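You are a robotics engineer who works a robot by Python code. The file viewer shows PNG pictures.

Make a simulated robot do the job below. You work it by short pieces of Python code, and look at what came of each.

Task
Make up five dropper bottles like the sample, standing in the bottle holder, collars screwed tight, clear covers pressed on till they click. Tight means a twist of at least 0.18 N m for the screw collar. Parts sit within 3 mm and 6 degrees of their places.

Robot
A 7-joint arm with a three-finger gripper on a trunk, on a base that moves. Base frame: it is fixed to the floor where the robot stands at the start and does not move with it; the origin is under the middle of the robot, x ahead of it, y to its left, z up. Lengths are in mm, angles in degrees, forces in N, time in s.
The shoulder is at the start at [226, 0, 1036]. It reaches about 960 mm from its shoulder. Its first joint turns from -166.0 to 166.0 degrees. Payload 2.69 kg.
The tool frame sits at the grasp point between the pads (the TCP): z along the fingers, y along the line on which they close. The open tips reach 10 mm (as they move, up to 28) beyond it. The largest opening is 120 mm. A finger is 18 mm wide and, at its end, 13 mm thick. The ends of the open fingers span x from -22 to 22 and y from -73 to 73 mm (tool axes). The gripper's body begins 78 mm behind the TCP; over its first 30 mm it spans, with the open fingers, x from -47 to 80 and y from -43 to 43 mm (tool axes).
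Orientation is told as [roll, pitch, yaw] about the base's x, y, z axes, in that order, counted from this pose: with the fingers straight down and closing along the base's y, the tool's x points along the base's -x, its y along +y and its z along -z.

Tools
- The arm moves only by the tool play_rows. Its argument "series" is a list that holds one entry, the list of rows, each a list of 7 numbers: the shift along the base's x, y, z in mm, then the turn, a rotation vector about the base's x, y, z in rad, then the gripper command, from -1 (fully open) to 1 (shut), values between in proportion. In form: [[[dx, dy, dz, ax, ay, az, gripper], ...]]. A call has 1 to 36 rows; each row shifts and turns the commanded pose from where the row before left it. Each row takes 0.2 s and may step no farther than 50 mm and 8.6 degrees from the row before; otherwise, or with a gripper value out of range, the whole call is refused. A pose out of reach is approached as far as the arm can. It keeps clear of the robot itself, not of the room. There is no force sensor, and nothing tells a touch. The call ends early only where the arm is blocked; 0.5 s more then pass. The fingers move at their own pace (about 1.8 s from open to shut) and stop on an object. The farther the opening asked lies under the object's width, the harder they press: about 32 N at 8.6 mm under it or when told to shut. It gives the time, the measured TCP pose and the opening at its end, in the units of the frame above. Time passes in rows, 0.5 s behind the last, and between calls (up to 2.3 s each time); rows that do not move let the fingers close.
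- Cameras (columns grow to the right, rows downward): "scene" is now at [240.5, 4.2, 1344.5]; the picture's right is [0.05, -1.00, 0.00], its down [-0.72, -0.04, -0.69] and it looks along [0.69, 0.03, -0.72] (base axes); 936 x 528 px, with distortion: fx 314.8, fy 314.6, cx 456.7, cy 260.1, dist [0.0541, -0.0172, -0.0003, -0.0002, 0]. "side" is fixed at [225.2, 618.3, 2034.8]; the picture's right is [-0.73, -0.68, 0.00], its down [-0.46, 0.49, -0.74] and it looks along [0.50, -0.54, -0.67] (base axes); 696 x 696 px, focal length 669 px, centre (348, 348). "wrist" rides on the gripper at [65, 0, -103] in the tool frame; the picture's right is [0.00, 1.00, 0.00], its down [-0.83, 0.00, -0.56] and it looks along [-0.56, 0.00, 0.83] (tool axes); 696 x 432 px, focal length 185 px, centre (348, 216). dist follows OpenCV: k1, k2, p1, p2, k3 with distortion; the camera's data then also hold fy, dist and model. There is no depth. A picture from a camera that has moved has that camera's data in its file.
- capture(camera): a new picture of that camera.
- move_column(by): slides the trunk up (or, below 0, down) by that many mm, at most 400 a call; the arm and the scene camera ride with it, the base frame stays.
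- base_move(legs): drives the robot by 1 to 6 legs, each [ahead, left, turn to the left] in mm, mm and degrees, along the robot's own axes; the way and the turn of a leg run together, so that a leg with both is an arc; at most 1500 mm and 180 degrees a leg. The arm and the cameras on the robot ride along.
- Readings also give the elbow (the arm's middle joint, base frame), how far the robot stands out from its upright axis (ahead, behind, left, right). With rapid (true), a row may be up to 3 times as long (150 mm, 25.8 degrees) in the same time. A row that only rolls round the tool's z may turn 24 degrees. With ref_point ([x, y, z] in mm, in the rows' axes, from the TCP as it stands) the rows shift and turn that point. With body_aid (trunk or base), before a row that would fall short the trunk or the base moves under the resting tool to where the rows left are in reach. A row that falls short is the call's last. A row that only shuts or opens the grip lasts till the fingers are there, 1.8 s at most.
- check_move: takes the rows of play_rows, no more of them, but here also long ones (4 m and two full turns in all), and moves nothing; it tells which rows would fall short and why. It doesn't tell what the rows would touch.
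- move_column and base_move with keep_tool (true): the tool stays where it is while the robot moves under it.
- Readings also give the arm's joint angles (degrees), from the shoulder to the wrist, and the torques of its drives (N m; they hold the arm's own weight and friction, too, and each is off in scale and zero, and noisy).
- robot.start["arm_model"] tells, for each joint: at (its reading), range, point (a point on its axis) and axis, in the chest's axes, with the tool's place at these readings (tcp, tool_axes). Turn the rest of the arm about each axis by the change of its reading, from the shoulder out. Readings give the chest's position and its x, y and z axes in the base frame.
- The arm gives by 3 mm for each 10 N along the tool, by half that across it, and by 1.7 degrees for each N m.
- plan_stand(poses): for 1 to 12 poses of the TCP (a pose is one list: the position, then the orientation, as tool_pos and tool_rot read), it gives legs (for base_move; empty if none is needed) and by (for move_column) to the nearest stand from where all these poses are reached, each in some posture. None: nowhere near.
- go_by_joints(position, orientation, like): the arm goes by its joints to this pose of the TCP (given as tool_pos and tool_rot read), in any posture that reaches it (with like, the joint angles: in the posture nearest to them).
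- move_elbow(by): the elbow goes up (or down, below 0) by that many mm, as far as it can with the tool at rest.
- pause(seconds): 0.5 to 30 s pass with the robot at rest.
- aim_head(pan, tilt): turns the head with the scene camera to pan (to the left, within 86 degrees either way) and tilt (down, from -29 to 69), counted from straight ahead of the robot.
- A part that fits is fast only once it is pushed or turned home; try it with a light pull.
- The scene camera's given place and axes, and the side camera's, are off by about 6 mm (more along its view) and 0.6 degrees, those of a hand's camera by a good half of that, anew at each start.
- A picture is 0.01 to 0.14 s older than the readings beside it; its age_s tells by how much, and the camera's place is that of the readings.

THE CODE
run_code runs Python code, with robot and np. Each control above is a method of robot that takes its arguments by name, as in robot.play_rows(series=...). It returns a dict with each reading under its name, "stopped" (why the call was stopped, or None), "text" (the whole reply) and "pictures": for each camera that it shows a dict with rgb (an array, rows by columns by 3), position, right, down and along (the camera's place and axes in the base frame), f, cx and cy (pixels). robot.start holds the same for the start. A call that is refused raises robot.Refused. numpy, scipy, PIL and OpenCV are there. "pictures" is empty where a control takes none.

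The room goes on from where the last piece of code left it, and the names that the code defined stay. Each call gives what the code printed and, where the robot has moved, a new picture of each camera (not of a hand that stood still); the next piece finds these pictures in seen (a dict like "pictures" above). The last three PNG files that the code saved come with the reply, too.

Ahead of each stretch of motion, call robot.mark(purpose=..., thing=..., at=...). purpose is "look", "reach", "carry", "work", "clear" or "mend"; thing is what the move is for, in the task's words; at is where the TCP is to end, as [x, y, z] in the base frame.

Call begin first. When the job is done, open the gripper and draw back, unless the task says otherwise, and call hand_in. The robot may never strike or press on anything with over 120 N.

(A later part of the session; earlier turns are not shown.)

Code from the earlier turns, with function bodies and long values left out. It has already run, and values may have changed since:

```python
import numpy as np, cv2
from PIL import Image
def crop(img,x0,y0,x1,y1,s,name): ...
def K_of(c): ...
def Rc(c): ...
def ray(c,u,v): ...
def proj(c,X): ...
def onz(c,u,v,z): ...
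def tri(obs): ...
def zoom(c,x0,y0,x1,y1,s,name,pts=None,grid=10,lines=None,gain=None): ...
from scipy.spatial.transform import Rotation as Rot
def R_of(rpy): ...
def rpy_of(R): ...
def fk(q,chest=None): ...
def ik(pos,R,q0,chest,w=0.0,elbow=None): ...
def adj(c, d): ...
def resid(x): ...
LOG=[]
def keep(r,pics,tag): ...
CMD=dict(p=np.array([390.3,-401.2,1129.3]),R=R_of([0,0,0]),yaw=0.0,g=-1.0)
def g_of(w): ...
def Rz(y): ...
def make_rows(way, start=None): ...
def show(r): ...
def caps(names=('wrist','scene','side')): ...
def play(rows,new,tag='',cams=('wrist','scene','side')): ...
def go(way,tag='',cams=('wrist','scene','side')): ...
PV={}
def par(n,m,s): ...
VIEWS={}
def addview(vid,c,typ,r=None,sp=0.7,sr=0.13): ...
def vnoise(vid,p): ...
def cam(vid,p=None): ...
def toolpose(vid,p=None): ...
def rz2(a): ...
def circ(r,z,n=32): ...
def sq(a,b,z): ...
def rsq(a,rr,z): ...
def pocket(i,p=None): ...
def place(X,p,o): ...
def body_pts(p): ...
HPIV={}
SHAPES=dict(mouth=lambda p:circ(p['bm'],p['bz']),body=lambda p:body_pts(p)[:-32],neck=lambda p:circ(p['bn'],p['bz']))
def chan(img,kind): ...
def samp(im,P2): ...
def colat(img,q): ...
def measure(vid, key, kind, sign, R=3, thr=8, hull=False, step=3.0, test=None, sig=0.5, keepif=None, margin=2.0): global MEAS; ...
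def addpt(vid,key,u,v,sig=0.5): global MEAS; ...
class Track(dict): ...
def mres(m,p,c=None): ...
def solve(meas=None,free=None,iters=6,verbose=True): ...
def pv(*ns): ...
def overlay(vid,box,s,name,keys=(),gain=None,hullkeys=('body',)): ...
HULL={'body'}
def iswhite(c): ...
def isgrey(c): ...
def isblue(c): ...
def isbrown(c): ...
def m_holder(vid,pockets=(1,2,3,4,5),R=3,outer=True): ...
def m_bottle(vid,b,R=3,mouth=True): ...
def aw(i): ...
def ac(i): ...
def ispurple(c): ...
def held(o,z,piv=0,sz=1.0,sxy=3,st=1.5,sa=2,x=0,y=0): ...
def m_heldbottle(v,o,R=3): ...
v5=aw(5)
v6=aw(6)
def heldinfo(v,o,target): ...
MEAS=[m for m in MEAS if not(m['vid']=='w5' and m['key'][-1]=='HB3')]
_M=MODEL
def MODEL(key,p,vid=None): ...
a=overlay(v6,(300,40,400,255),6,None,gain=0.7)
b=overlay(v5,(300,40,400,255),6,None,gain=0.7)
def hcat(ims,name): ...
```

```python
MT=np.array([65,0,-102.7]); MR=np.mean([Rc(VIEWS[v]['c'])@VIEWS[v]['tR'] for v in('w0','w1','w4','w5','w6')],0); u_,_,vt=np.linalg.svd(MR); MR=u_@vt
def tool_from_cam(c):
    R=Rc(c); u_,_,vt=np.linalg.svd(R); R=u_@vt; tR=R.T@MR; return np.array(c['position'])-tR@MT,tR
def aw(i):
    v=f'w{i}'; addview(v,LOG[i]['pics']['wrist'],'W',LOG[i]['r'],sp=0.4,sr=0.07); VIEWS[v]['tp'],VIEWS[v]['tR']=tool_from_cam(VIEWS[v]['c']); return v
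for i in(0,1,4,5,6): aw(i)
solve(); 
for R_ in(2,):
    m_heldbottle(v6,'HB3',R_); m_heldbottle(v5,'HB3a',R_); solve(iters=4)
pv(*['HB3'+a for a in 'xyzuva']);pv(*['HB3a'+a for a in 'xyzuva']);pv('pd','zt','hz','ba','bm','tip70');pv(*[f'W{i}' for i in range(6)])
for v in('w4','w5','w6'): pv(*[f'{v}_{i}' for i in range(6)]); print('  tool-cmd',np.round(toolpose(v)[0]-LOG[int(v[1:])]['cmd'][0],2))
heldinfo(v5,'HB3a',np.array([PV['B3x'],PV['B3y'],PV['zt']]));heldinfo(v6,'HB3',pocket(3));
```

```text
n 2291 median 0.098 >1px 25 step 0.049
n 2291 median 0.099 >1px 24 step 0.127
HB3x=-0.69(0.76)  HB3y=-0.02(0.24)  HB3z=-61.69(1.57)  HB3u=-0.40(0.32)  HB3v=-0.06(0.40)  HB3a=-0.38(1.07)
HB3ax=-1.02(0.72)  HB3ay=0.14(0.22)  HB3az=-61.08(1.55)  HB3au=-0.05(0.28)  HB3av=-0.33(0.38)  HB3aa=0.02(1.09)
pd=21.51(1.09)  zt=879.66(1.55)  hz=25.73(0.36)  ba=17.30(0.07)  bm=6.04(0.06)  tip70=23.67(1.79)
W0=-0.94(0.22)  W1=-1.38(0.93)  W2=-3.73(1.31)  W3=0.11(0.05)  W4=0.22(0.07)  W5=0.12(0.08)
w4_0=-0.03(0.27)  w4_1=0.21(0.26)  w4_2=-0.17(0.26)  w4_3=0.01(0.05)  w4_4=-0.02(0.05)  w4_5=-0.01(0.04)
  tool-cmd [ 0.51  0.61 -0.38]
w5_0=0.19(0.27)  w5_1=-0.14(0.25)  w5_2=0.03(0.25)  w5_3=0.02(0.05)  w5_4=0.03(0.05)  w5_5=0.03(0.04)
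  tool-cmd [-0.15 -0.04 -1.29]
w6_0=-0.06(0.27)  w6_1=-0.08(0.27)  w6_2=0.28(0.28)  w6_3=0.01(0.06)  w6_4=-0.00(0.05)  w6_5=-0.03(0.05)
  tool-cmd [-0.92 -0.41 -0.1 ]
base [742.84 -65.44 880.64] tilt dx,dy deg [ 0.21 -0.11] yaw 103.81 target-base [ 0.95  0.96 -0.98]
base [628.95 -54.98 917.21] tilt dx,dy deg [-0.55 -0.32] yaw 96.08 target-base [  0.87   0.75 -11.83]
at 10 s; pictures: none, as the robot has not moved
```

```python
def lasterr():
    tp,tR=tool_from_cam(LOG[-1]['pics']['wrist']); e=tp-CMD['p']; print('  cam-err',np.round(e,2),'rpy',np.round(rpy_of(tR),2)); return e
x,y=629.3+0.8,-54.2+0.6
r=go([([x,y,971],None,None,1),([x,y,960],None,None,1)],'enterP3'); e=lasterr()
if e[2]<1.8:
    r=go([([x,y,950],None,None,1),([x,y,946.2],None,None,1)],'seatP3'); e=lasterr()
zoom(LOG[-1]['pics']['wrist'],280,120,420,270,6,'a.png',gain=0.75)
```

```text
# 7 enterP3 2 rows
t 10.9 pos [630.1, -53.8, 961.0] rot [0.2, -0.1, 95.9] open 36.2 stopped None
  cmd [630.1 -53.6 960. ] 96.1 err [ 0.  -0.2  1. ] q [-84.4, 103.8, 58.4, 143.9, 56.3, 96.2, 18.9] tq [-0.72, 10.67, -6.3, -4.88, -0.1, 0.07, -0.12] elb [453.9, 255.6, 1135.2] trunk 0.0
  cam-err [-0.14  0.28 -0.73] rpy [-0.11 -0.23 95.99]
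# 8 seatP3 2 rows
t 11.6 pos [629.6, -54.7, 946.6] rot [0.0, 0.0, 96.0] open 36.2 stopped None
  cmd [630.1 -53.6 946.2] 96.1 err [-0.5 -1.1  0.4] q [-84.7, 102.9, 60.5, 145.2, 58.5, 95.2, 18.8] tq [-0.78, 11.46, -6.31, -4.69, -0.25, 0.65, -0.14] elb [451.6, 259.3, 1128.6] trunk 0.0
  cam-err [0.17 0.16 0.02] rpy [ 5.000e-02 -2.000e-02  9.604e+01]
at 12 s; pictures: scene, wrist, side, a.png
```

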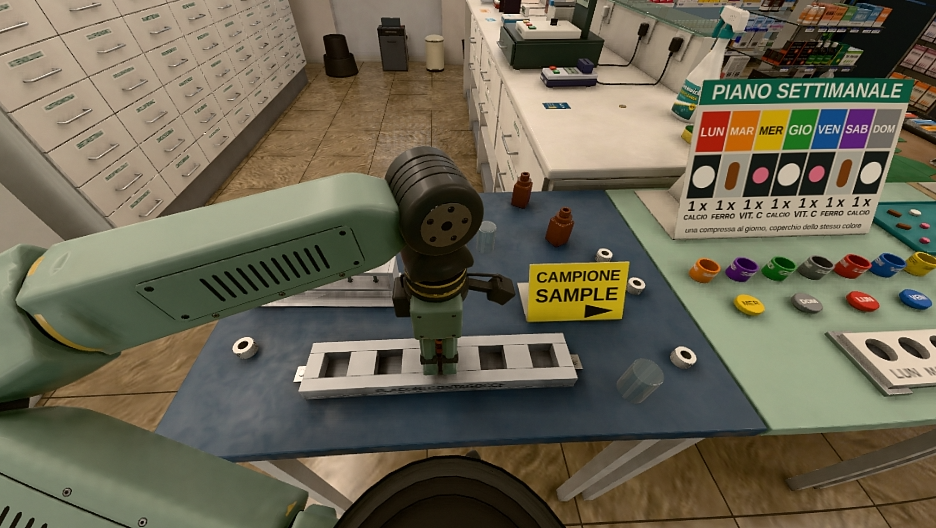

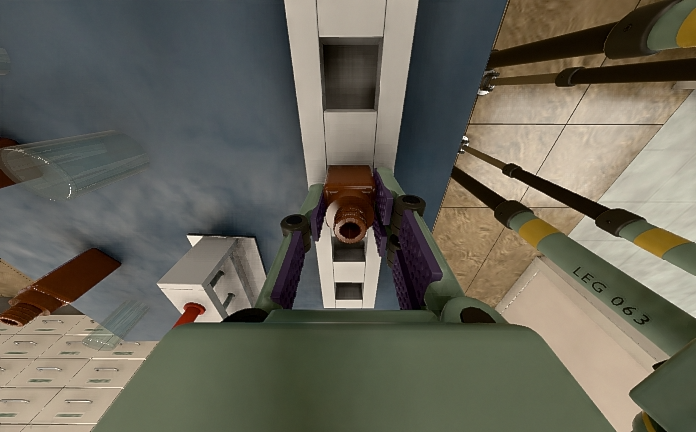

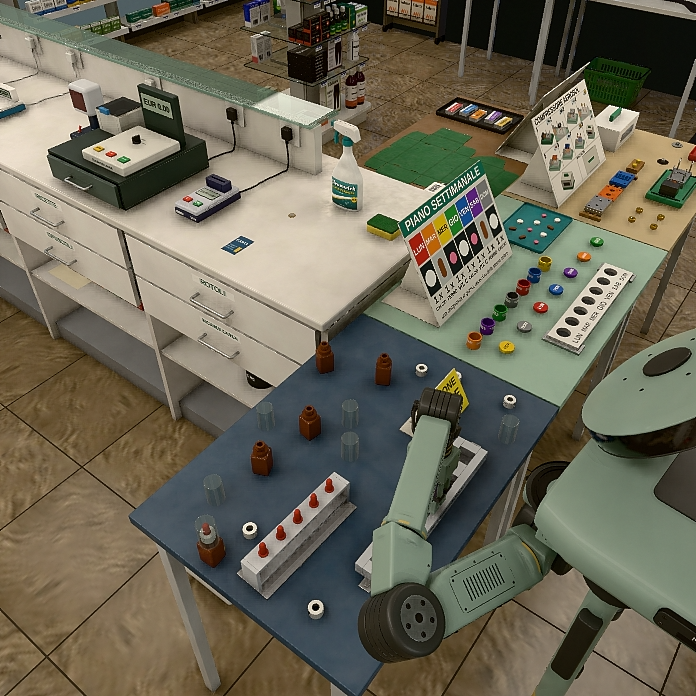

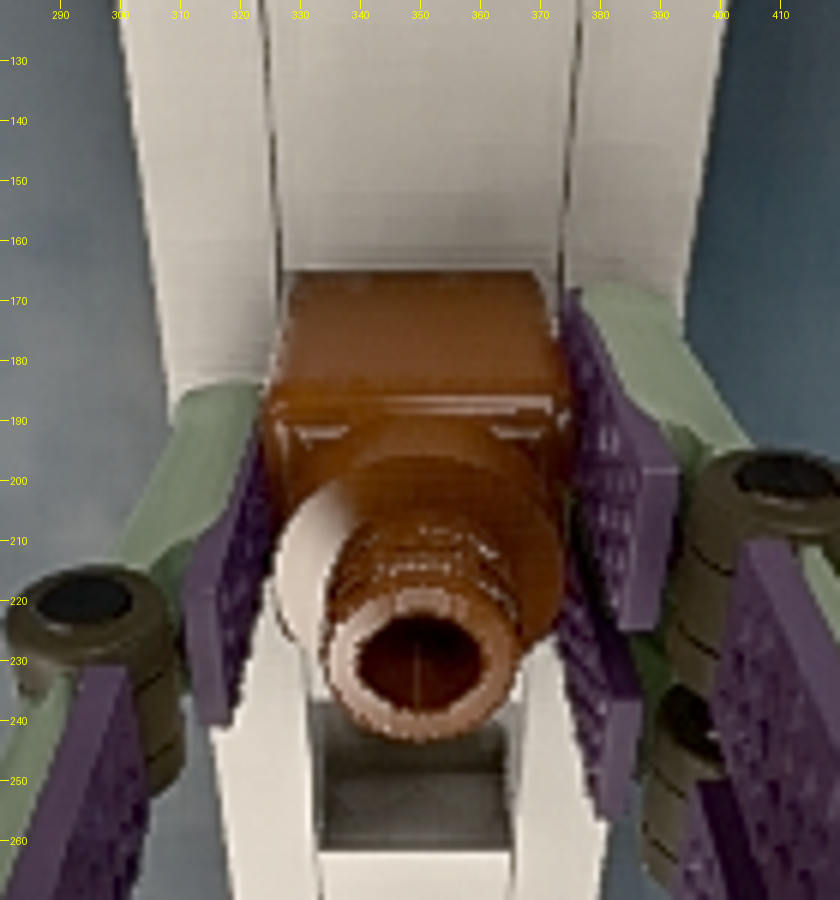

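```python
def release(w,up,thing,nxt):
    # open, rise; returns nothing
    pass
robot.mark(purpose="clear",thing="bottle",at=[x,y,995])
r=go([([x,y,946.2],None,g_of(56),1),([x,y,985],None,None,1)],'relP3',cams=('wrist',))
bx,by,ba=PV['B2x'],PV['B2y'],PV['B2a']
robot.mark(purpose="reach",thing="bottle",at=[bx,by,943])
r=go([([650,-53,1008],95,None,1),([900,-41,1015],88,None,6),([bx,by,992],ba,None,2)],'aboveB2'); lasterr()
def fitviews(vs,bottles,R=(3,2)):
    for R_ in R:
        for v in vs:
            m_holder(v,R=R_)
            for b in bottles.get(v,''): m_bottle(v,'B'+b,R_)
        solve(iters=3)
for i in(7,8,9,10): aw(i)
fitviews(['w7','w8','w9','w10'],{'w7':'1','w8':'1','w9':'1','w10':'124'})
pv(*[f'W{i}' for i in range(6)]);pv('zt','hx','hy','hyaw','hz','tip70')
for b in '1245': pv(*['B'+b+a for a in 'xya'])
for v in('w7','w8','w9','w10'): pv(*[f'{v}_{i}' for i in range(6)]); print('  tool-cmd',np.round(toolpose(v)[0]-LOG[int(v[1:])]['cmd'][0],2))
overlay('w10',(150,20,550,320),3,'a.png',gain=0.7)
```

```text
# 9 relP3 2 rows
t 12.9 pos [628.6, -52.6, 984.4] rot [-0.1, 0.1, 96.0] open 56.0 stopped None
  cmd [630.1 -53.6 985. ] 96.1 err [-1.5  1.  -0.6] q [-84.5, 104.9, 54.7, 141.5, 53.0, 98.3, 19.5] tq [-0.01, 10.88, -5.81, -5.05, 0.01, 0.07, -0.19] elb [452.2, 254.7, 1144.8] trunk 0.0
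# 10 aboveB2 9 rows
t 15.2 pos [943.1, -37.4, 993.7] rot [-0.1, -0.1, 86.6] open 56.0 stopped None
  cmd [943.6 -38.8 992. ] 86.5 err [-0.5  1.4  1.7] q [-48.2, 106.5, 79.6, 83.1, 74.8, 101.9, 55.5] tq [-1.06, 19.9, -9.6, -2.4, 0.0, 0.08, -0.15] elb [645.4, 149.1, 1146.9] trunk 0.0
  cam-err [-0.97 -0.24  1.42] rpy [-0.1  -0.2  86.64]
n 3385 median 0.108 >1px 25 step 0.749
n 3385 median 0.106 >1px 24 step 0.74
W0=-0.80(0.19)  W1=-1.61(0.90)  W2=-3.76(1.27)  W3=0.13(0.04)  W4=0.27(0.05)  W5=0.12(0.06)
zt=880.00(1.52)  hx=629.82(0.23)  hy=-54.41(0.43)  hyaw=6.11(0.07)  hz=25.28(0.31)  tip70=23.95(1.72)
B1x=946.55(0.44)  B1y=99.34(0.75)  B1a=30.38(0.51)
B2x=943.01(0.38)  B2y=-39.14(0.67)  B2a=86.56(0.62)
B4x=1064.45(0.82)  B4y=-209.50(0.95)  B4a=65.08(1.69)
B5x=932.86(0.70)  B5y=-275.55(0.85)  B5a=33.72(1.89)
w7_0=-0.09(0.19)  w7_1=-0.52(0.20)  w7_2=0.28(0.23)  w7_3=-0.01(0.06)  w7_4=0.04(0.04)  w7_5=0.02(0.04)
  tool-cmd [-0.23 -0.24 -0.46]
w8_0=-0.24(0.18)  w8_1=-0.17(0.19)  w8_2=0.15(0.22)  w8_3=0.05(0.06)  w8_4=-0.04(0.04)  w8_5=-0.05(0.04)
  tool-cmd [-0.07 -0.01  0.17]
w9_0=0.55(0.19)  w9_1=0.22(0.21)  w9_2=0.29(0.24)  w9_3=0.02(0.06)  w9_4=-0.05(0.04)  w9_5=-0.02(0.04)
  tool-cmd [-0.56  0.43 -1.01]
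w10_0=0.32(0.33)  w10_1=0.15(0.31)  w10_2=-0.13(0.29)  w10_3=-0.00(0.05)  w10_4=0.00(0.04)  w10_5=-0.04(0.04)
  tool-cmd [-0.65 -0.09  1.3 ]
at 15 s; pictures: scene, wrist, side, a.png
```

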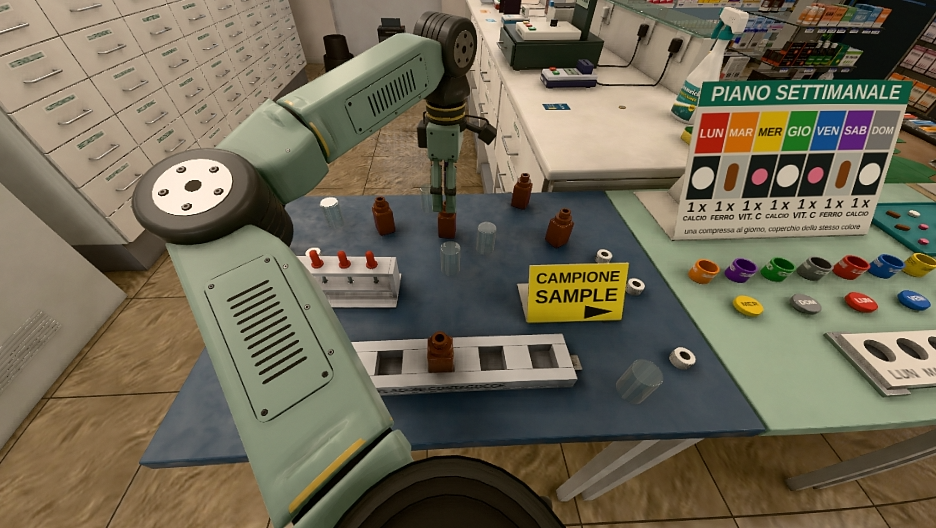

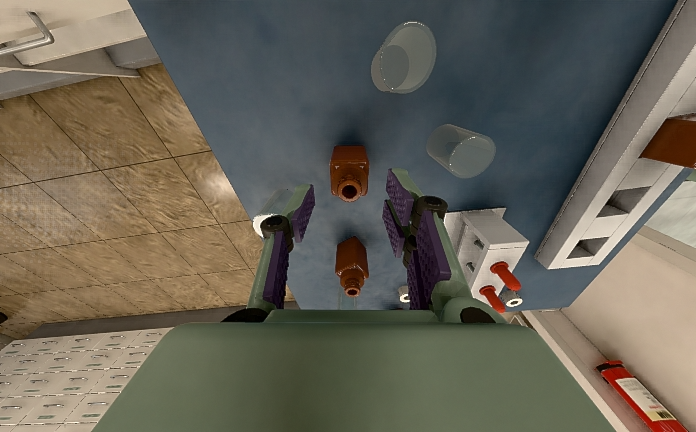

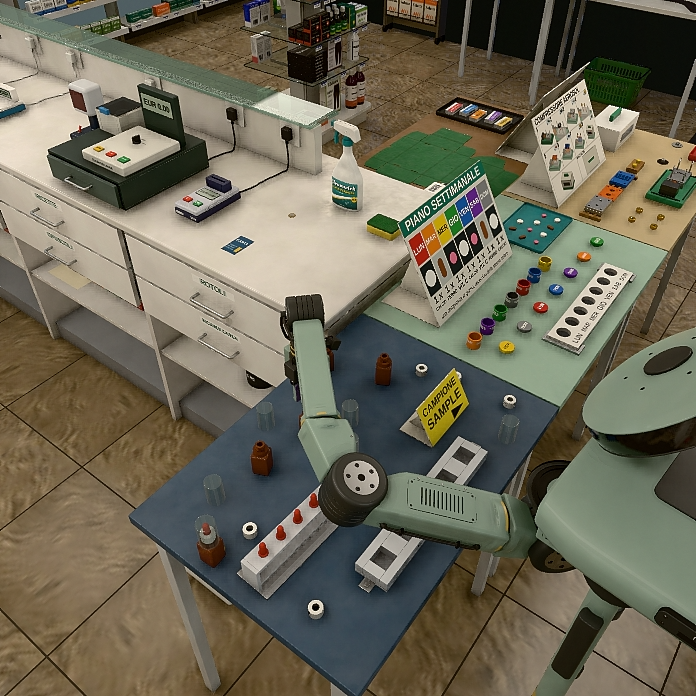

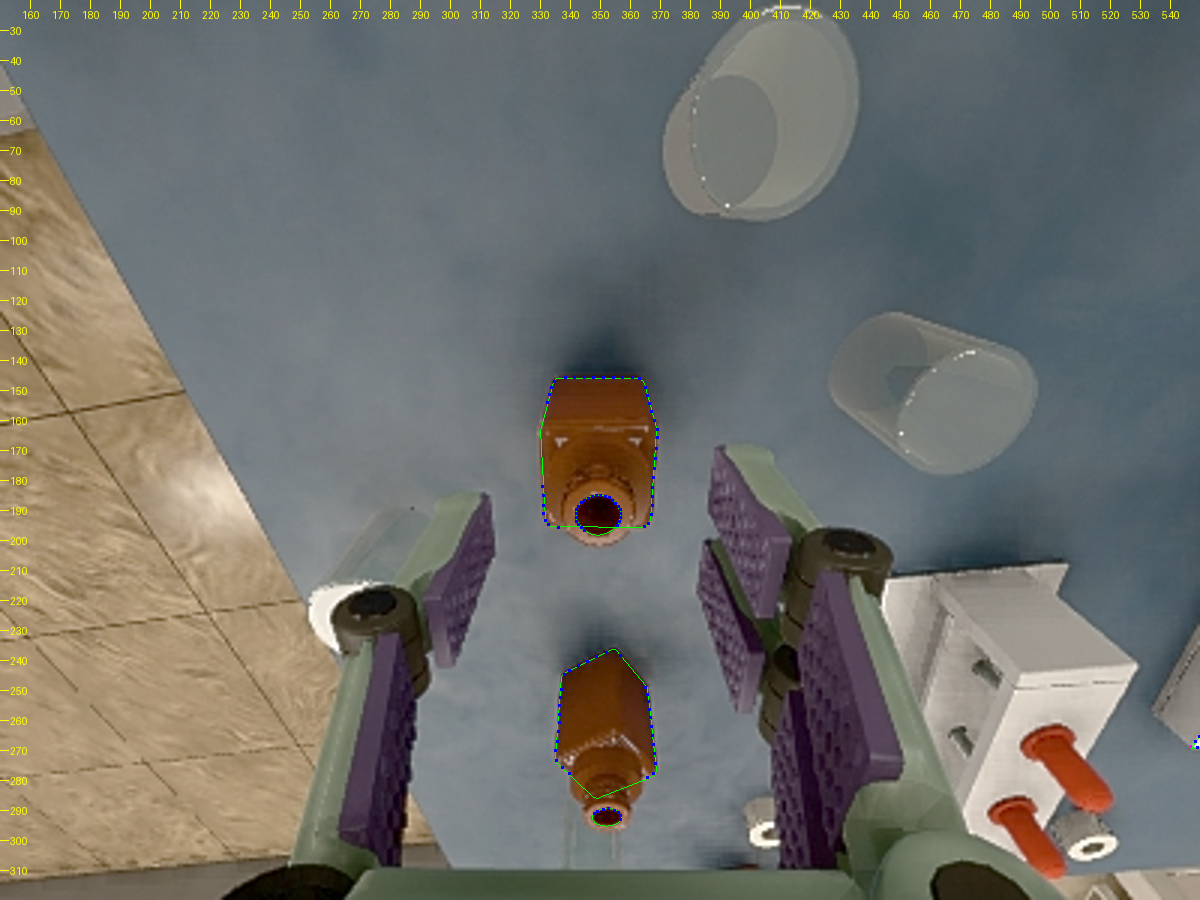

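```python
def grip_bottle(b,yaw,tag):
    bx,by=PV[b+'x'],PV[b+'y']
    robot.mark(purpose="reach",thing="bottle",at=[bx,by,943])
    go([([bx,by,958],yaw,None,1),([bx,by,942.5],None,None,1),([bx,by,942.5],None,g_of(24),1)],tag,cams=('wrist',)); lasterr(); return bx,by
def fit_held_bottle(i,o,pk,iprev=None):
    v=aw(i); held(o,-62,piv=45,sz=1.0)
    for R_ in(3,2):
        m_holder(v,R=R_); m_heldbottle(v,o,R_)
        if iprev is not None:
            v0=f'w{iprev}' if f'w{iprev}' in VIEWS else aw(iprev); m_heldbottle(v0,o,R_)
        ms=[m for m in MEAS if m['vid']==v or m['key'][-1]==o]
        solve(ms,free={o+a for a in 'xyzuva'}|{f'{v}_{k}' for k in range(6)},iters=4)
    pv(*[o+a for a in 'xyzuva']); A=heldinfo(v,o,pocket(pk)); print('  tool-cmd',np.round(toolpose(v)[0]-LOG[i]['cmd'][0],2))
    overlay(v,(290,100,410,255),5,'a.png',gain=0.7)
    return pocket(pk)-A[0]
bx,by=grip_bottle('B2',86.6,'gripB2')
px,py,_=pocket(2)
robot.mark(purpose="carry",thing="bottle",at=[px,py,946])
r=go([([bx,by,975],None,None,1),([bx-20,by+3,1010],88,None,1),([bx-62,by+8,1022],89,None,1),([700,5,1018],94,None,4),([640,17,996],95.6,None,2),([px,py,978],96.1,None,2)],'overP2'); lasterr()
d=fit_held_bottle(12,'HB2',2,11)
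```

```text
# 11 gripB2 3 rows
t 16.9 pos [942.7, -40.3, 943.8] rot [-0.1, -0.2, 86.6] open 36.1 stopped None
  cmd [943.  -39.1 942.5] 86.6 err [-0.3 -1.2  1.3] q [-49.3, 102.9, 82.6, 86.8, 77.7, 98.0, 54.2] tq [0.0, 19.33, -9.93, -2.18, 0.01, 0.14, -0.13] elb [647.2, 156.2, 1123.5] trunk 0.0
  cam-err [-0.    1.58 -0.54] rpy [-4.000e-02 -3.100e-01  8.656e+01]
# 12 overP2 11 rows
t 19.7 pos [621.3, 21.2, 978.5] rot [0.1, 0.1, 96.0] open 36.1 stopped None
  cmd [621.8  20.2 978. ] 96.1 err [-0.5  1.   0.5] q [-99.9, 103.8, 57.2, 140.3, 55.6, 98.8, 37.0] tq [-0.54, 10.92, -6.2, -4.59, -0.04, 0.21, -0.1] elb [361.2, 261.9, 1138.4] trunk 0.0
  cam-err [-0.3   1.77 -0.28] rpy [9.000e-02 1.600e-01 9.603e+01]
n 251 median 0.12 >1px 0 step 0.028
n 258 median 0.126 >1px 3 step 0.031
HB2x=-1.60(0.29)  HB2y=0.04(0.13)  HB2z=-62.05(0.53)  HB2u=-0.03(0.21)  HB2v=0.08(0.23)  HB2a=-0.43(0.82)
base [621.71  20.19 915.76] tilt dx,dy deg [0.03 0.23] yaw 95.59 target-base [  0.13  -0.03 -10.48]
  tool-cmd [-0.22  1.85 -0.19]
at 20 s; pictures: scene, wrist, side, a.png
```

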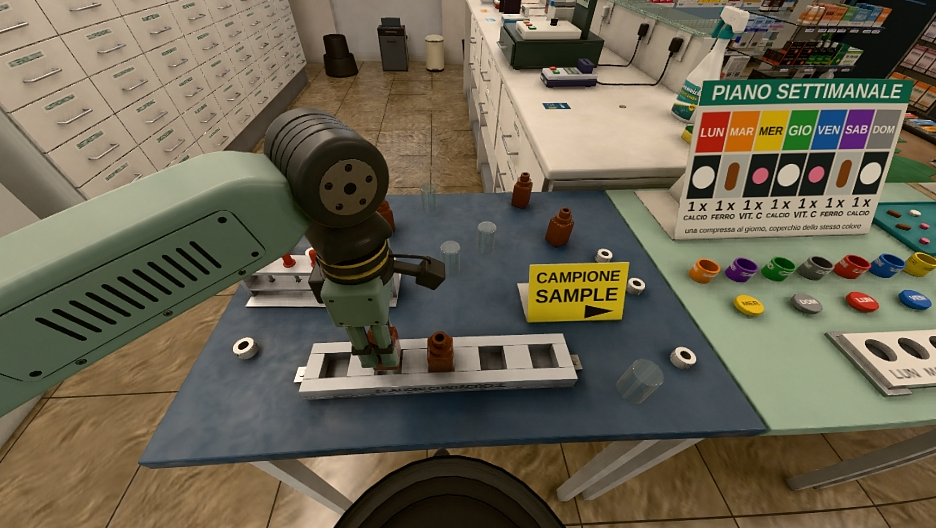

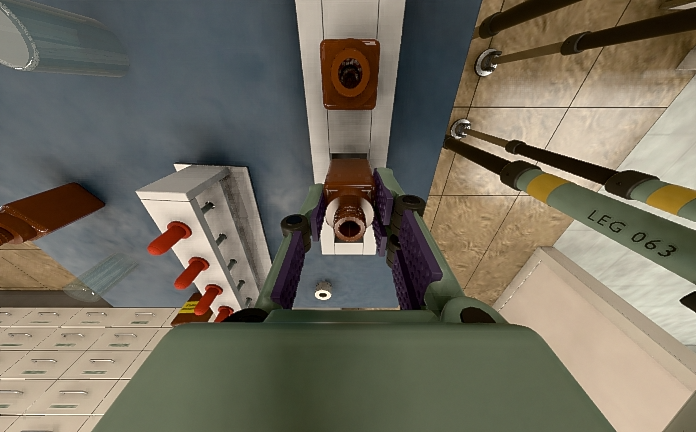

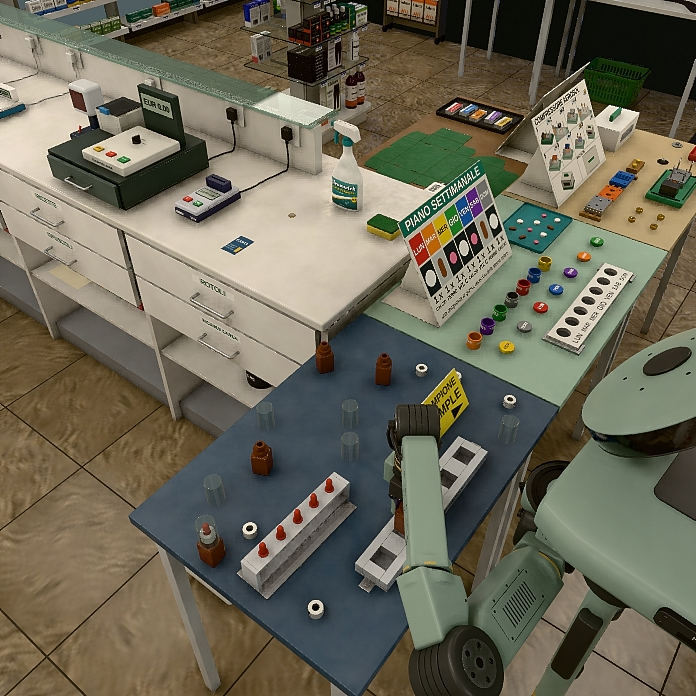

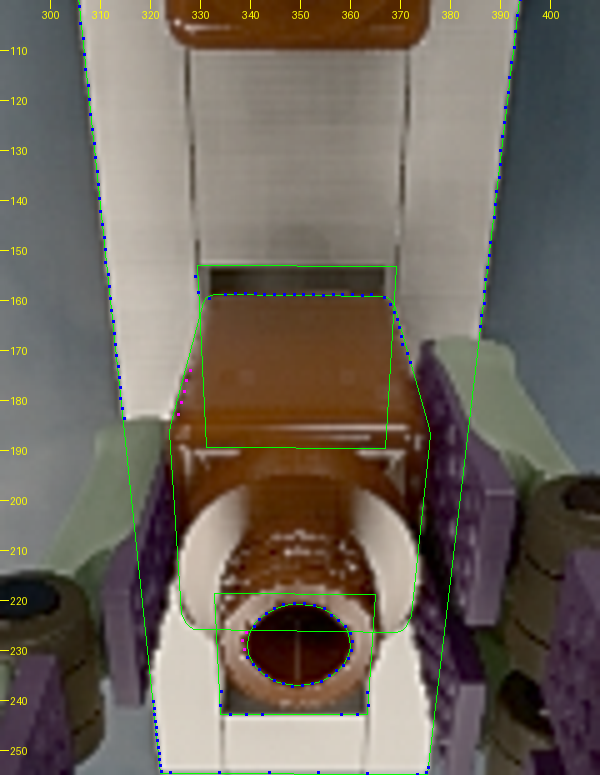

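```python
def seat_bottle(d,tag):
    x,y=CMD['p'][0]+d[0],CMD['p'][1]+d[1]; z0=CMD['p'][2]; zr=z0+d[2]   # zr: base at the rim
    e0=tool_from_cam(LOG[-1]['pics']['wrist'])[0]-CMD['p']
    go([([x,y,zr+4],None,None,1),([x,y,zr-7],None,None,1)],'enter'+tag,cams=('wrist',)); e=lasterr()
    if e[2]-e0[2]>2.2: return None
    zs=zr-21.3
    go([([x,y,zs+3],None,None,1),([x,y,zs],None,None,1)],'seat'+tag,cams=('wrist',)); e=lasterr()
    if e[2]-e0[2]>2.5: return None
    robot.mark(purpose="clear",thing="bottle",at=[x,y,990])
    return x,y,zs
res=seat_bottle(d,'P2'); print(res)
if res:
    x,y,zs=res
    go([([x,y,zs],None,g_of(56),1),([x,y,988],None,None,1)],'relP2',cams=('wrist',)); lasterr()
    bx,by,ba=PV['B1x'],PV['B1y'],PV['B1a']+90
    robot.mark(purpose="reach",thing="bottle",at=[bx,by,943])
    r=go([([645,26,1018],99,None,1),([780,58,1028],108,None,3),([905,89,1020],117,None,3),([bx,by,992],ba,None,2)],'aboveB1'); lasterr()
    i=len(LOG)-1; v=aw(i)
    fitviews([v],{v:'1'},R=(4,2)); pv('B1x','B1y','B1a'); print('  tool-cmd',np.round(toolpose(v)[0]-LOG[i]['cmd'][0],2))
    overlay(v,(250,100,550,320),3,'a.png',gain=0.7)
```

```text
# 13 enterP2 2 rows
t 20.5 pos [622.0, 20.4, 958.7] rot [0.1, 0.0, 96.0] open 36.1 stopped None
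  cmd [622.   20.1 960.5] 96.1 err [ 0.   0.3 -1.8] q [-99.9, 102.6, 59.9, 142.1, 58.3, 97.4, 36.4] tq [-1.31, 11.07, -6.6, -4.3, -0.04, 0.07, -0.19] elb [361.1, 263.5, 1132.3] trunk 0.0
  cam-err [ 0.34  0.43 -0.16] rpy [6.000e-02 3.000e-02 9.599e+01]
# 14 seatP2 2 rows
t 21.1 pos [622.0, 21.3, 947.6] rot [0.0, 0.0, 96.0] open 36.1 stopped None
  cmd [622.   20.1 946.2] 96.1 err [0.  1.2 1.4] q [-100.0, 101.8, 61.7, 143.3, 60.2, 96.5, 36.1] tq [-0.58, 10.84, -4.42, -3.36, -0.01, -0.01, -0.13] elb [364.2, 262.8, 1124.0] trunk 0.0
  cam-err [0.22 0.5  0.72] rpy [-1.600e-01 -4.000e-02  9.598e+01]
(np.float64(621.9747830676316), np.float64(20.13945379836491), np.float64(946.2187967933577))
# 15 relP2 2 rows
t 22.4 pos [621.1, 21.8, 990.7] rot [-0.2, 0.0, 96.0] open 56.1 stopped None
  cmd [622.   20.1 988. ] 96.1 err [-0.9  1.7  2.7] q [-99.8, 104.1, 55.3, 139.2, 54.3, 100.0, 37.0] tq [0.28, 11.38, -6.15, -5.04, 0.04, 0.11, -0.16] elb [358.6, 260.2, 1141.4] trunk 0.0
  cam-err [-0.32  1.76  1.55] rpy [-1.900e-01  5.000e-02  9.601e+01]
# 16 aboveB1 9 rows
t 24.7 pos [946.5, 99.9, 992.8] rot [0.4, 0.1, 120.6] open 56.1 stopped None
  cmd [946.6  99.3 992. ] 120.4 err [-0.1  0.6  0.8] q [-57.5, 109.7, 86.0, 74.0, 71.6, 99.2, 41.0] tq [-0.47, 20.87, -9.38, -2.79, 0.02, 0.1, -0.17] elb [600.6, 184.4, 1161.5] trunk 0.0
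  cam-err [0.02 2.12 1.01] rpy [4.9000e-01 8.0000e-02 1.2045e+02]
n 3805 median 0.11 >1px 28 step 0.744
n 3798 median 0.109 >1px 26 step 0.744
B1x=946.12(0.36)  B1y=99.58(0.55)  B1a=30.30(0.46)
  tool-cmd [0.42 1.79 0.65]
at 25 s; pictures: scene, wrist, side, a.png
```

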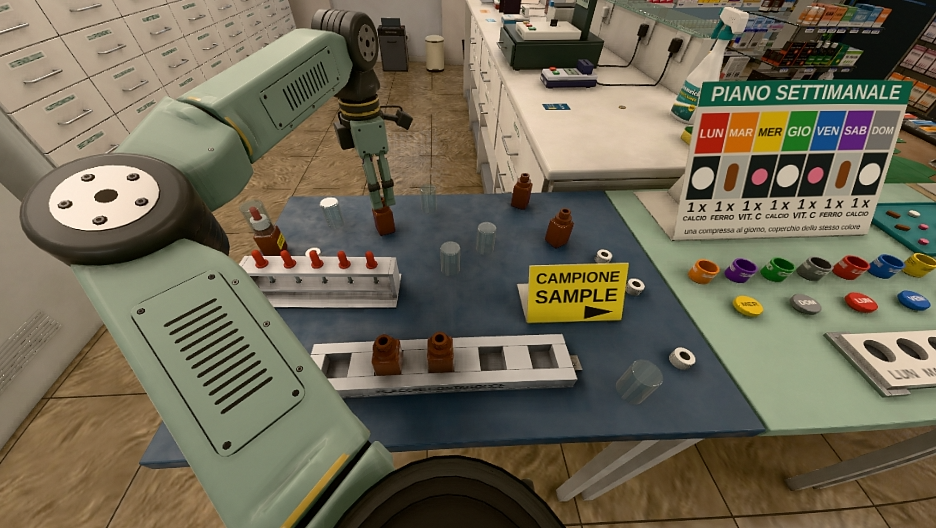

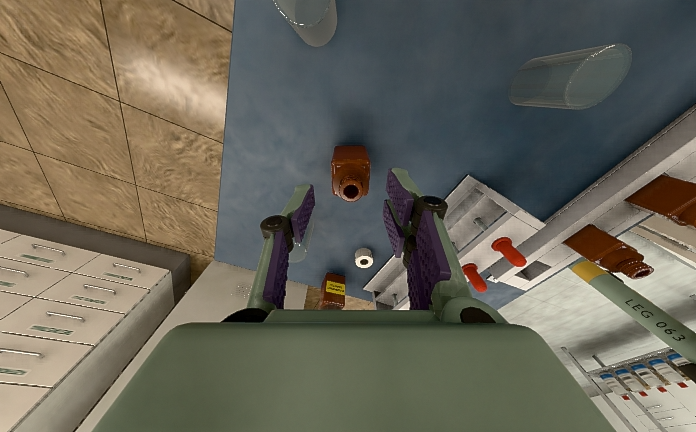

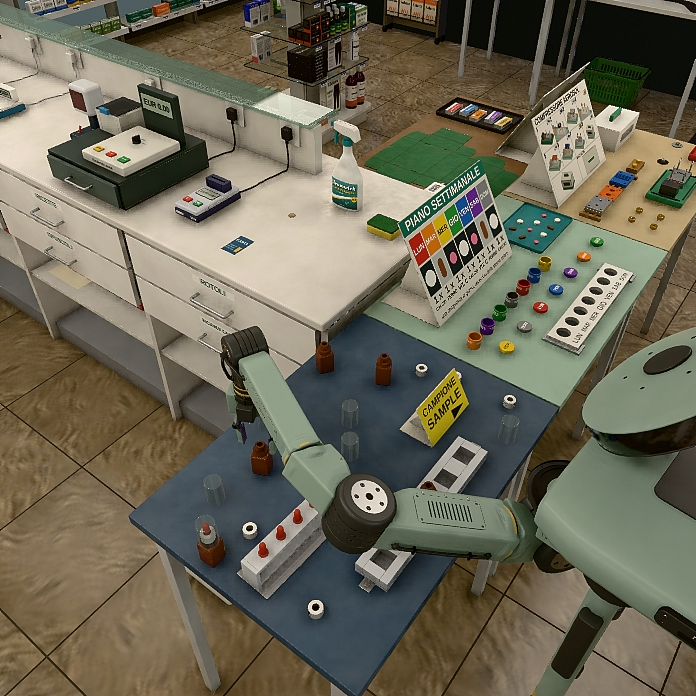

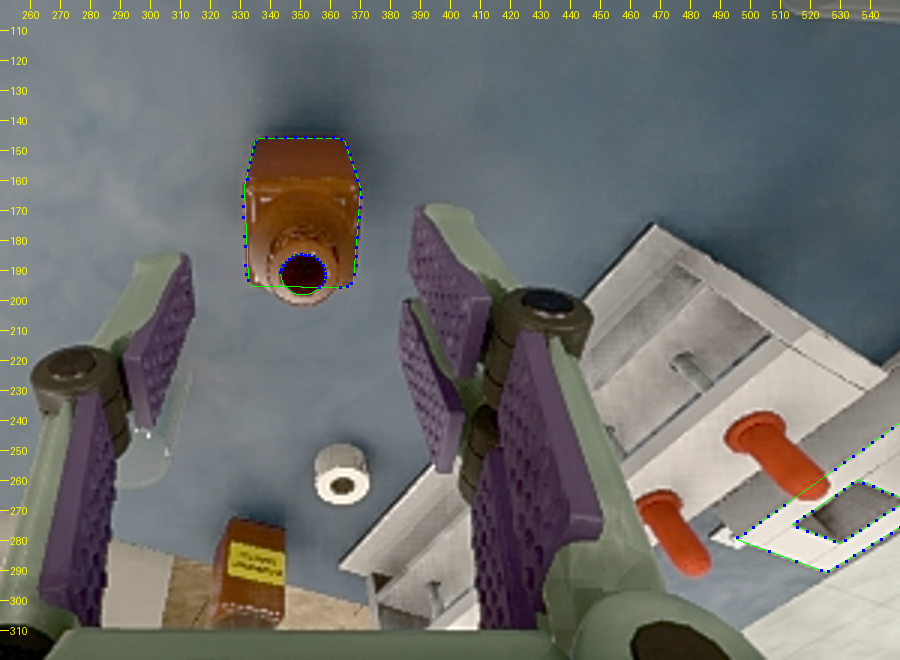

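```python
for n,m,s in (('fr',9,2),('fz',70,6),('ft',2.5,1.5),('ur',5.5,1.5),('uh',26,6)): par(n,m,s)
def bulb_pts(p,z0=3):
    r=p['ur'];h=p['uh'];L=[circ(r,z0+p['ft'],24)]
    for t in np.radians([0,15,30,45,60,75,89]): L.append(circ(r*np.cos(t),h-r+r*np.sin(t),24))
    return np.vstack(L)
SHAPES['bulb']=bulb_pts
SHAPES['flange']=lambda p:np.vstack([circ(p['fr'],0,24),circ(p['fr'],p['ft'],24)])
HULL|={'bulb','flange'}
def place(X,p,o):
    z=p['fz'] if o[0]=='P' else 0
    if o+'u' in p: X=X@Rot.from_rotvec(np.radians([p[o+'u'],p[o+'v'],0])).as_matrix().T
    return X@rz2(p.get(o+'a',0)).T+np.array([p[o+'x'],p[o+'y'],p['zt']+z+p.get(o+'z',0)])
for k in range(1,6):
    q=np.array([763.3,257.5])+(k-1)/4*np.array([8.3,-180]); par(f'P{k}x',q[0],20); par(f'P{k}y',q[1],20)
def isred(c): return c[0]>c[1]*1.5+15 and c[0]>c[2]*1.5+15
def m_pip(v,o,R=3):
    t=lambda ci,co:isred(ci) and co[0]<co[1]*1.25+8
    return measure(v,('bulb',o),'rg',1,R=R,thr=12,hull=True,step=2,test=t,keepif=lambda X,q,n:True)+measure(v,('flange',o),'rg',1,R=R,thr=12,hull=True,step=2,test=t)
for i in(13,14,15): v=aw(i); m_holder(v,R=2)
PVIS={'s0':'12345','c0':'12345','c4':'12345','w4':'5','w6':'5','w10':'45','w12':'2345','w16':'45','w15':'345'}
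for R_ in(5,3,2):
    for v,ks in PVIS.items():
        for k in ks: m_pip(v,'P'+k,R_)
    solve(iters=4)
pv('fr','fz','ft','ur','uh','zt'); 
for k in '12345': pv(f'P{k}x',f'P{k}y')
hcat([overlay('w12',(130,150,290,330),5,None,gain=0.8),overlay('w16',(440,170,560,310),5,None,gain=0.8)],'a.png')
old=dict(PV); solve(iters=1); print(sorted([(round(abs(PV[k]-old[k]),3),k) for k in old])[-4:])
```

```text
n 5047 median 0.116 >1px 146 step 0.353
n 5083 median 0.111 >1px 118 step 0.287
n 5045 median 0.109 >1px 62 step 0.124
fr=9.07(0.07)  fz=69.54(0.23)  ft=1.92(0.18)  ur=5.89(0.04)  uh=29.35(0.12)  zt=880.40(0.99)
P1x=761.87(0.41)  P1y=254.62(0.51)
P2x=764.26(0.36)  P2y=209.70(0.48)
P3x=766.77(0.32)  P3y=164.83(0.46)
P4x=769.24(0.28)  P4y=119.99(0.43)
P5x=771.77(0.25)  P5y=75.08(0.43)
n 5045 median 0.108 >1px 62 step 1.044
[(np.float64(0.311), 'bh'), (np.float64(0.345), 'S2'), (np.float64(0.798), 'pd'), (np.float64(1.044), 'S1')]
at 25 s; pictures: a.png
```

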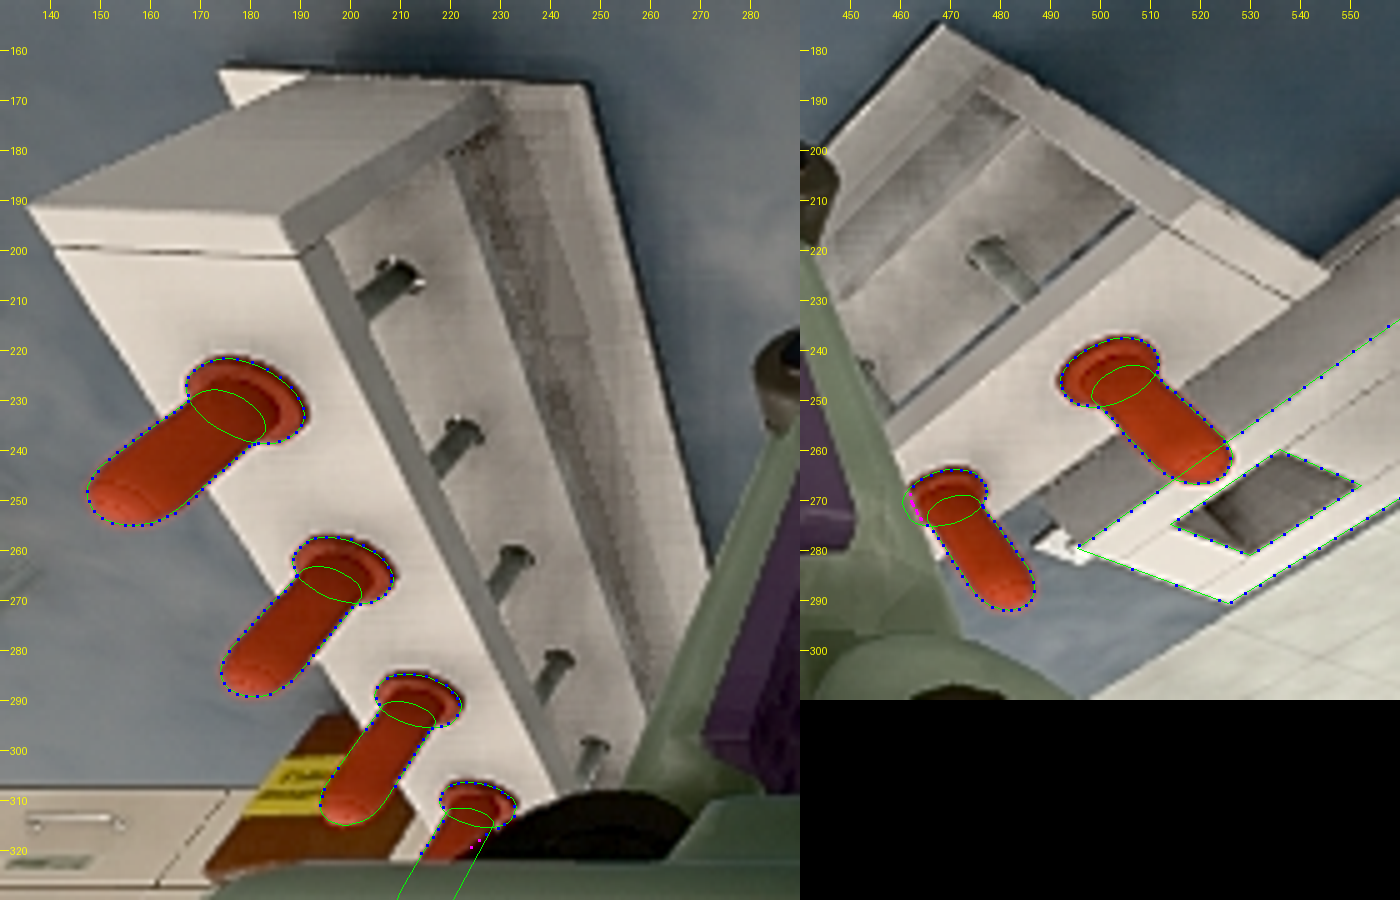

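```python
BIAS=np.array([0.1,1.7,0.3])
def grip_bottle(b,yaw,tag):
    bx,by=PV[b+'x']-BIAS[0],PV[b+'y']-BIAS[1]
    robot.mark(purpose="reach",thing="bottle",at=[bx,by,943])
    go([([bx,by,958],yaw,None,1),([bx,by,942.2],None,None,1),([bx,by,942.2],None,g_of(24),1)],tag,cams=('wrist',)); lasterr(); return bx,by
bx,by=grip_bottle('B1',120.3,'gripB1')
px,py,_=pocket(1)-BIAS
robot.mark(purpose="carry",thing="bottle",at=[px,py,946])
r=go([([bx,by,975],None,None,1),([bx-18,by,1016],118,None,1),([bx-52,by,1046],115,None,1),([bx-96,by,1058],112,None,1),([715,95,1058],102,None,3),([672,94,1042],99,None,1),([636,93.5,1014],97,None,1),([px+4,py,990],96.1,None,1),([px,py,978],96.1,None,1)],'overP1'); lasterr()
d=fit_held_bottle(len(LOG)-1,'HB1',1,len(LOG)-2)
```

```text
# 17 gripB1 3 rows
t 26.5 pos [945.5, 99.3, 943.8] rot [0.2, 0.1, 120.5] open 36.1 stopped None
  cmd [946.   97.7 942.2] 120.3 err [-0.5  1.6  1.6] q [-58.9, 106.2, 88.3, 78.6, 74.3, 94.8, 39.1] tq [-0.38, 19.96, -9.55, -2.31, -0.1, 0.12, -0.15] elb [601.2, 195.3, 1139.9] trunk 0.0
  cam-err [ 0.55  2.51 -0.56] rpy [7.0000e-02 1.4000e-01 1.2047e+02]
# 18 overP1 11 rows
t 29.1 pos [612.6, 93.0, 976.7] rot [0.1, 0.2, 96.2] open 36.1 stopped None
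  cmd [613.8  92.9 978. ] 96.1 err [-1.2  0.1 -1.3] q [-110.7, 103.2, 60.8, 135.7, 59.3, 99.6, 52.9] tq [0.09, 12.71, -6.69, -4.79, -0.03, 0.07, -0.18] elb [295.9, 252.4, 1135.6] trunk 0.0
  cam-err [ 0.13  1.82 -0.36] rpy [9.000e-02 1.400e-01 9.612e+01]
n 134 median 0.153 >1px 2 step 0.056
n 135 median 0.146 >1px 1 step 0.054
HB1x=-0.79(0.28)  HB1y=0.11(0.13)  HB1z=-61.60(0.51)  HB1u=-0.20(0.21)  HB1v=0.09(0.23)  HB1a=-0.42(0.82)
base [613.63  93.5  915.95] tilt dx,dy deg [-0.12  0.22] yaw 95.69 target-base [  0.28   1.14 -10.5 ]
  tool-cmd [-0.22  1.57 -0.46]
at 29 s; pictures: scene, wrist, side, a.png
```

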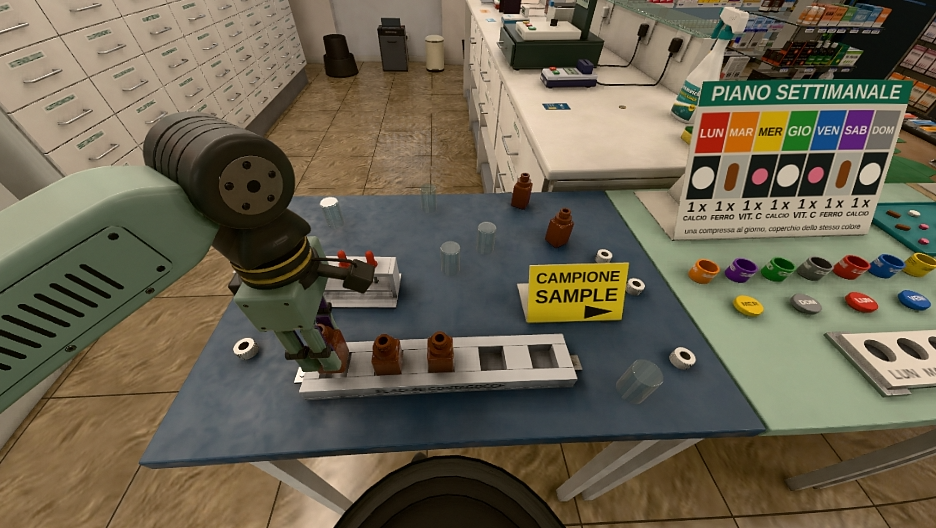

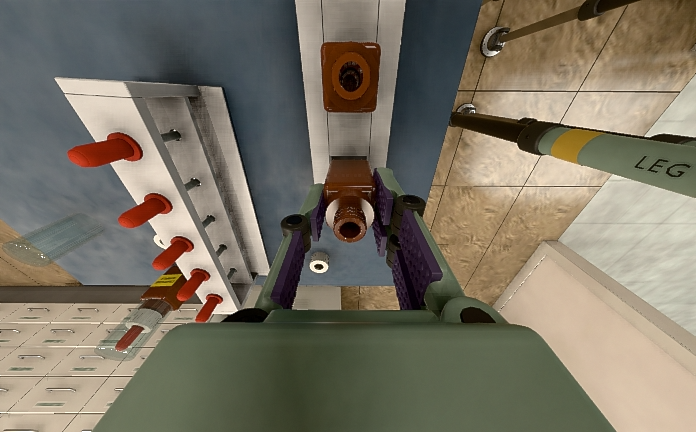

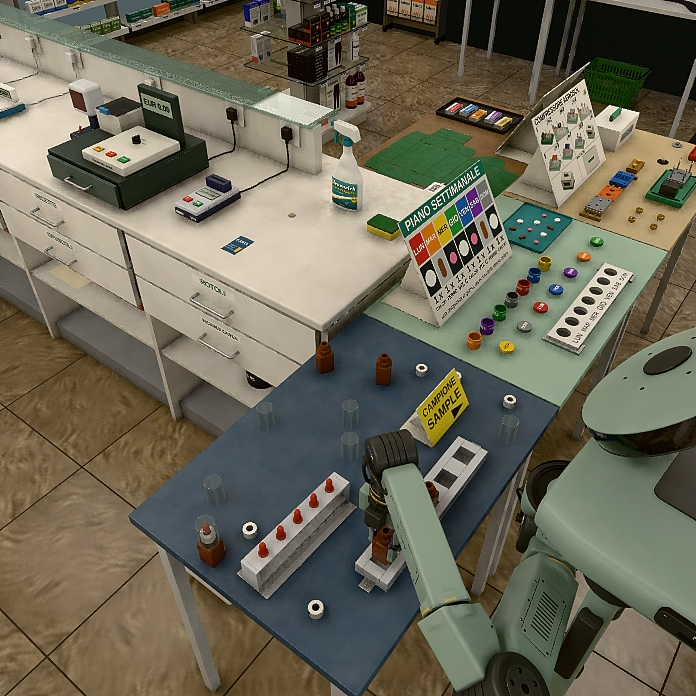

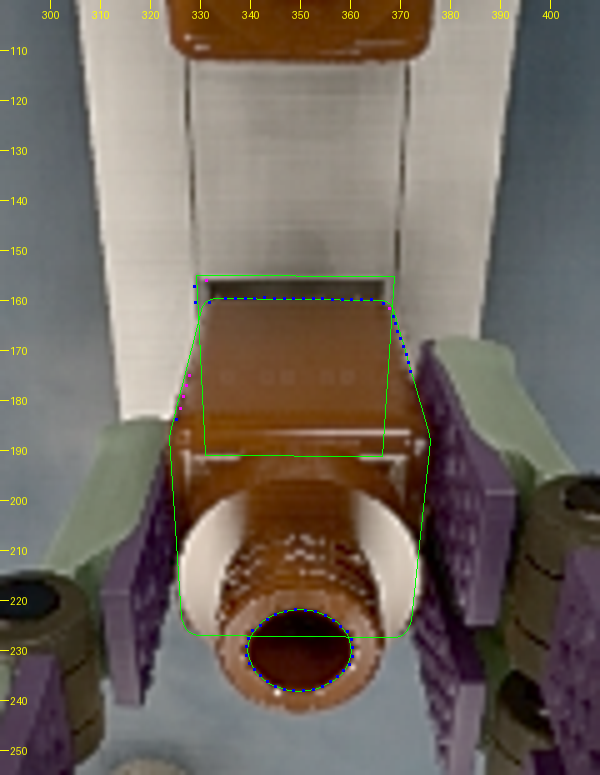

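```python
def MODEL(key,p,vid=None):
    if key[0]=='floor': return sq(p['pw'],p['pw'],-p['pd'])@rz2(p['hyaw']).T+pocket(key[1],p)
    if key[0]=='hseg':
        i=key[1]; y1=p['hL']-(i-1)*p['pitch'] if i==1 else (3.5-i)*p['pitch']; y0=-p['hL'] if i==5 else (2.5-i)*p['pitch']; w=p['hW']
        return np.array([[w,y1,0],[-w,y1,0],[-w,y0,0],[w,y0,0]])@rz2(p['hyaw']).T+pocket(3,p)
    return _M(key,p,vid)
def iswhite(c): return c.min()>80 and c.max()-c.min()<45
def m_holder(vid,pockets=(1,2,3,4,5),R=3,outer=True):
    global MEAS
    n=0; MEAS=[m for m in MEAS if not(m['vid']==vid and m['key']==('hold',))]
    for i in pockets: n+=measure(vid,('pocket',i),'lum',-1,R=R,thr=12,test=lambda ci,co:iswhite(co) and isgrey(ci))
    for i in range(1,6):
        def kf(X,q,n_):
            l=rz2(PV['hyaw']).T@(X-pocket(3)); return abs(abs(l[0])-PV['hW'])<0.01 or abs(abs(l[1])-PV['hL'])<0.01
        n+=measure(vid,('hseg',i),'red',1,R=R,thr=15,step=6,test=lambda ci,co:iswhite(ci) and (isgrey(co) or isblue(co)),keepif=kf)
    return n
d=fit_held_bottle(18,'HB1',1,17)
pv(*[f'w18_{i}' for i in range(6)])
overlay('w18',(300,135,400,195),12,'a.png',gain=0.9)
```

```text
n 196 median 0.122 >1px 2 step 0.012
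n 198 median 0.129 >1px 1 step 0.014
HB1x=-0.79(0.28)  HB1y=0.11(0.13)  HB1z=-61.60(0.51)  HB1u=-0.20(0.21)  HB1v=0.09(0.23)  HB1a=-0.42(0.82)
base [613.8   92.96 915.67] tilt dx,dy deg [-0.12  0.24] yaw 95.69 target-base [  0.11   1.67 -10.22]
  tool-cmd [-0.06  1.06 -0.74]
w18_0=-0.19(0.13)  w18_1=-0.76(0.19)  w18_2=-0.38(0.26)  w18_3=-0.02(0.07)  w18_4=0.01(0.07)  w18_5=-0.01(0.06)
at 29 s; pictures: a.png
```

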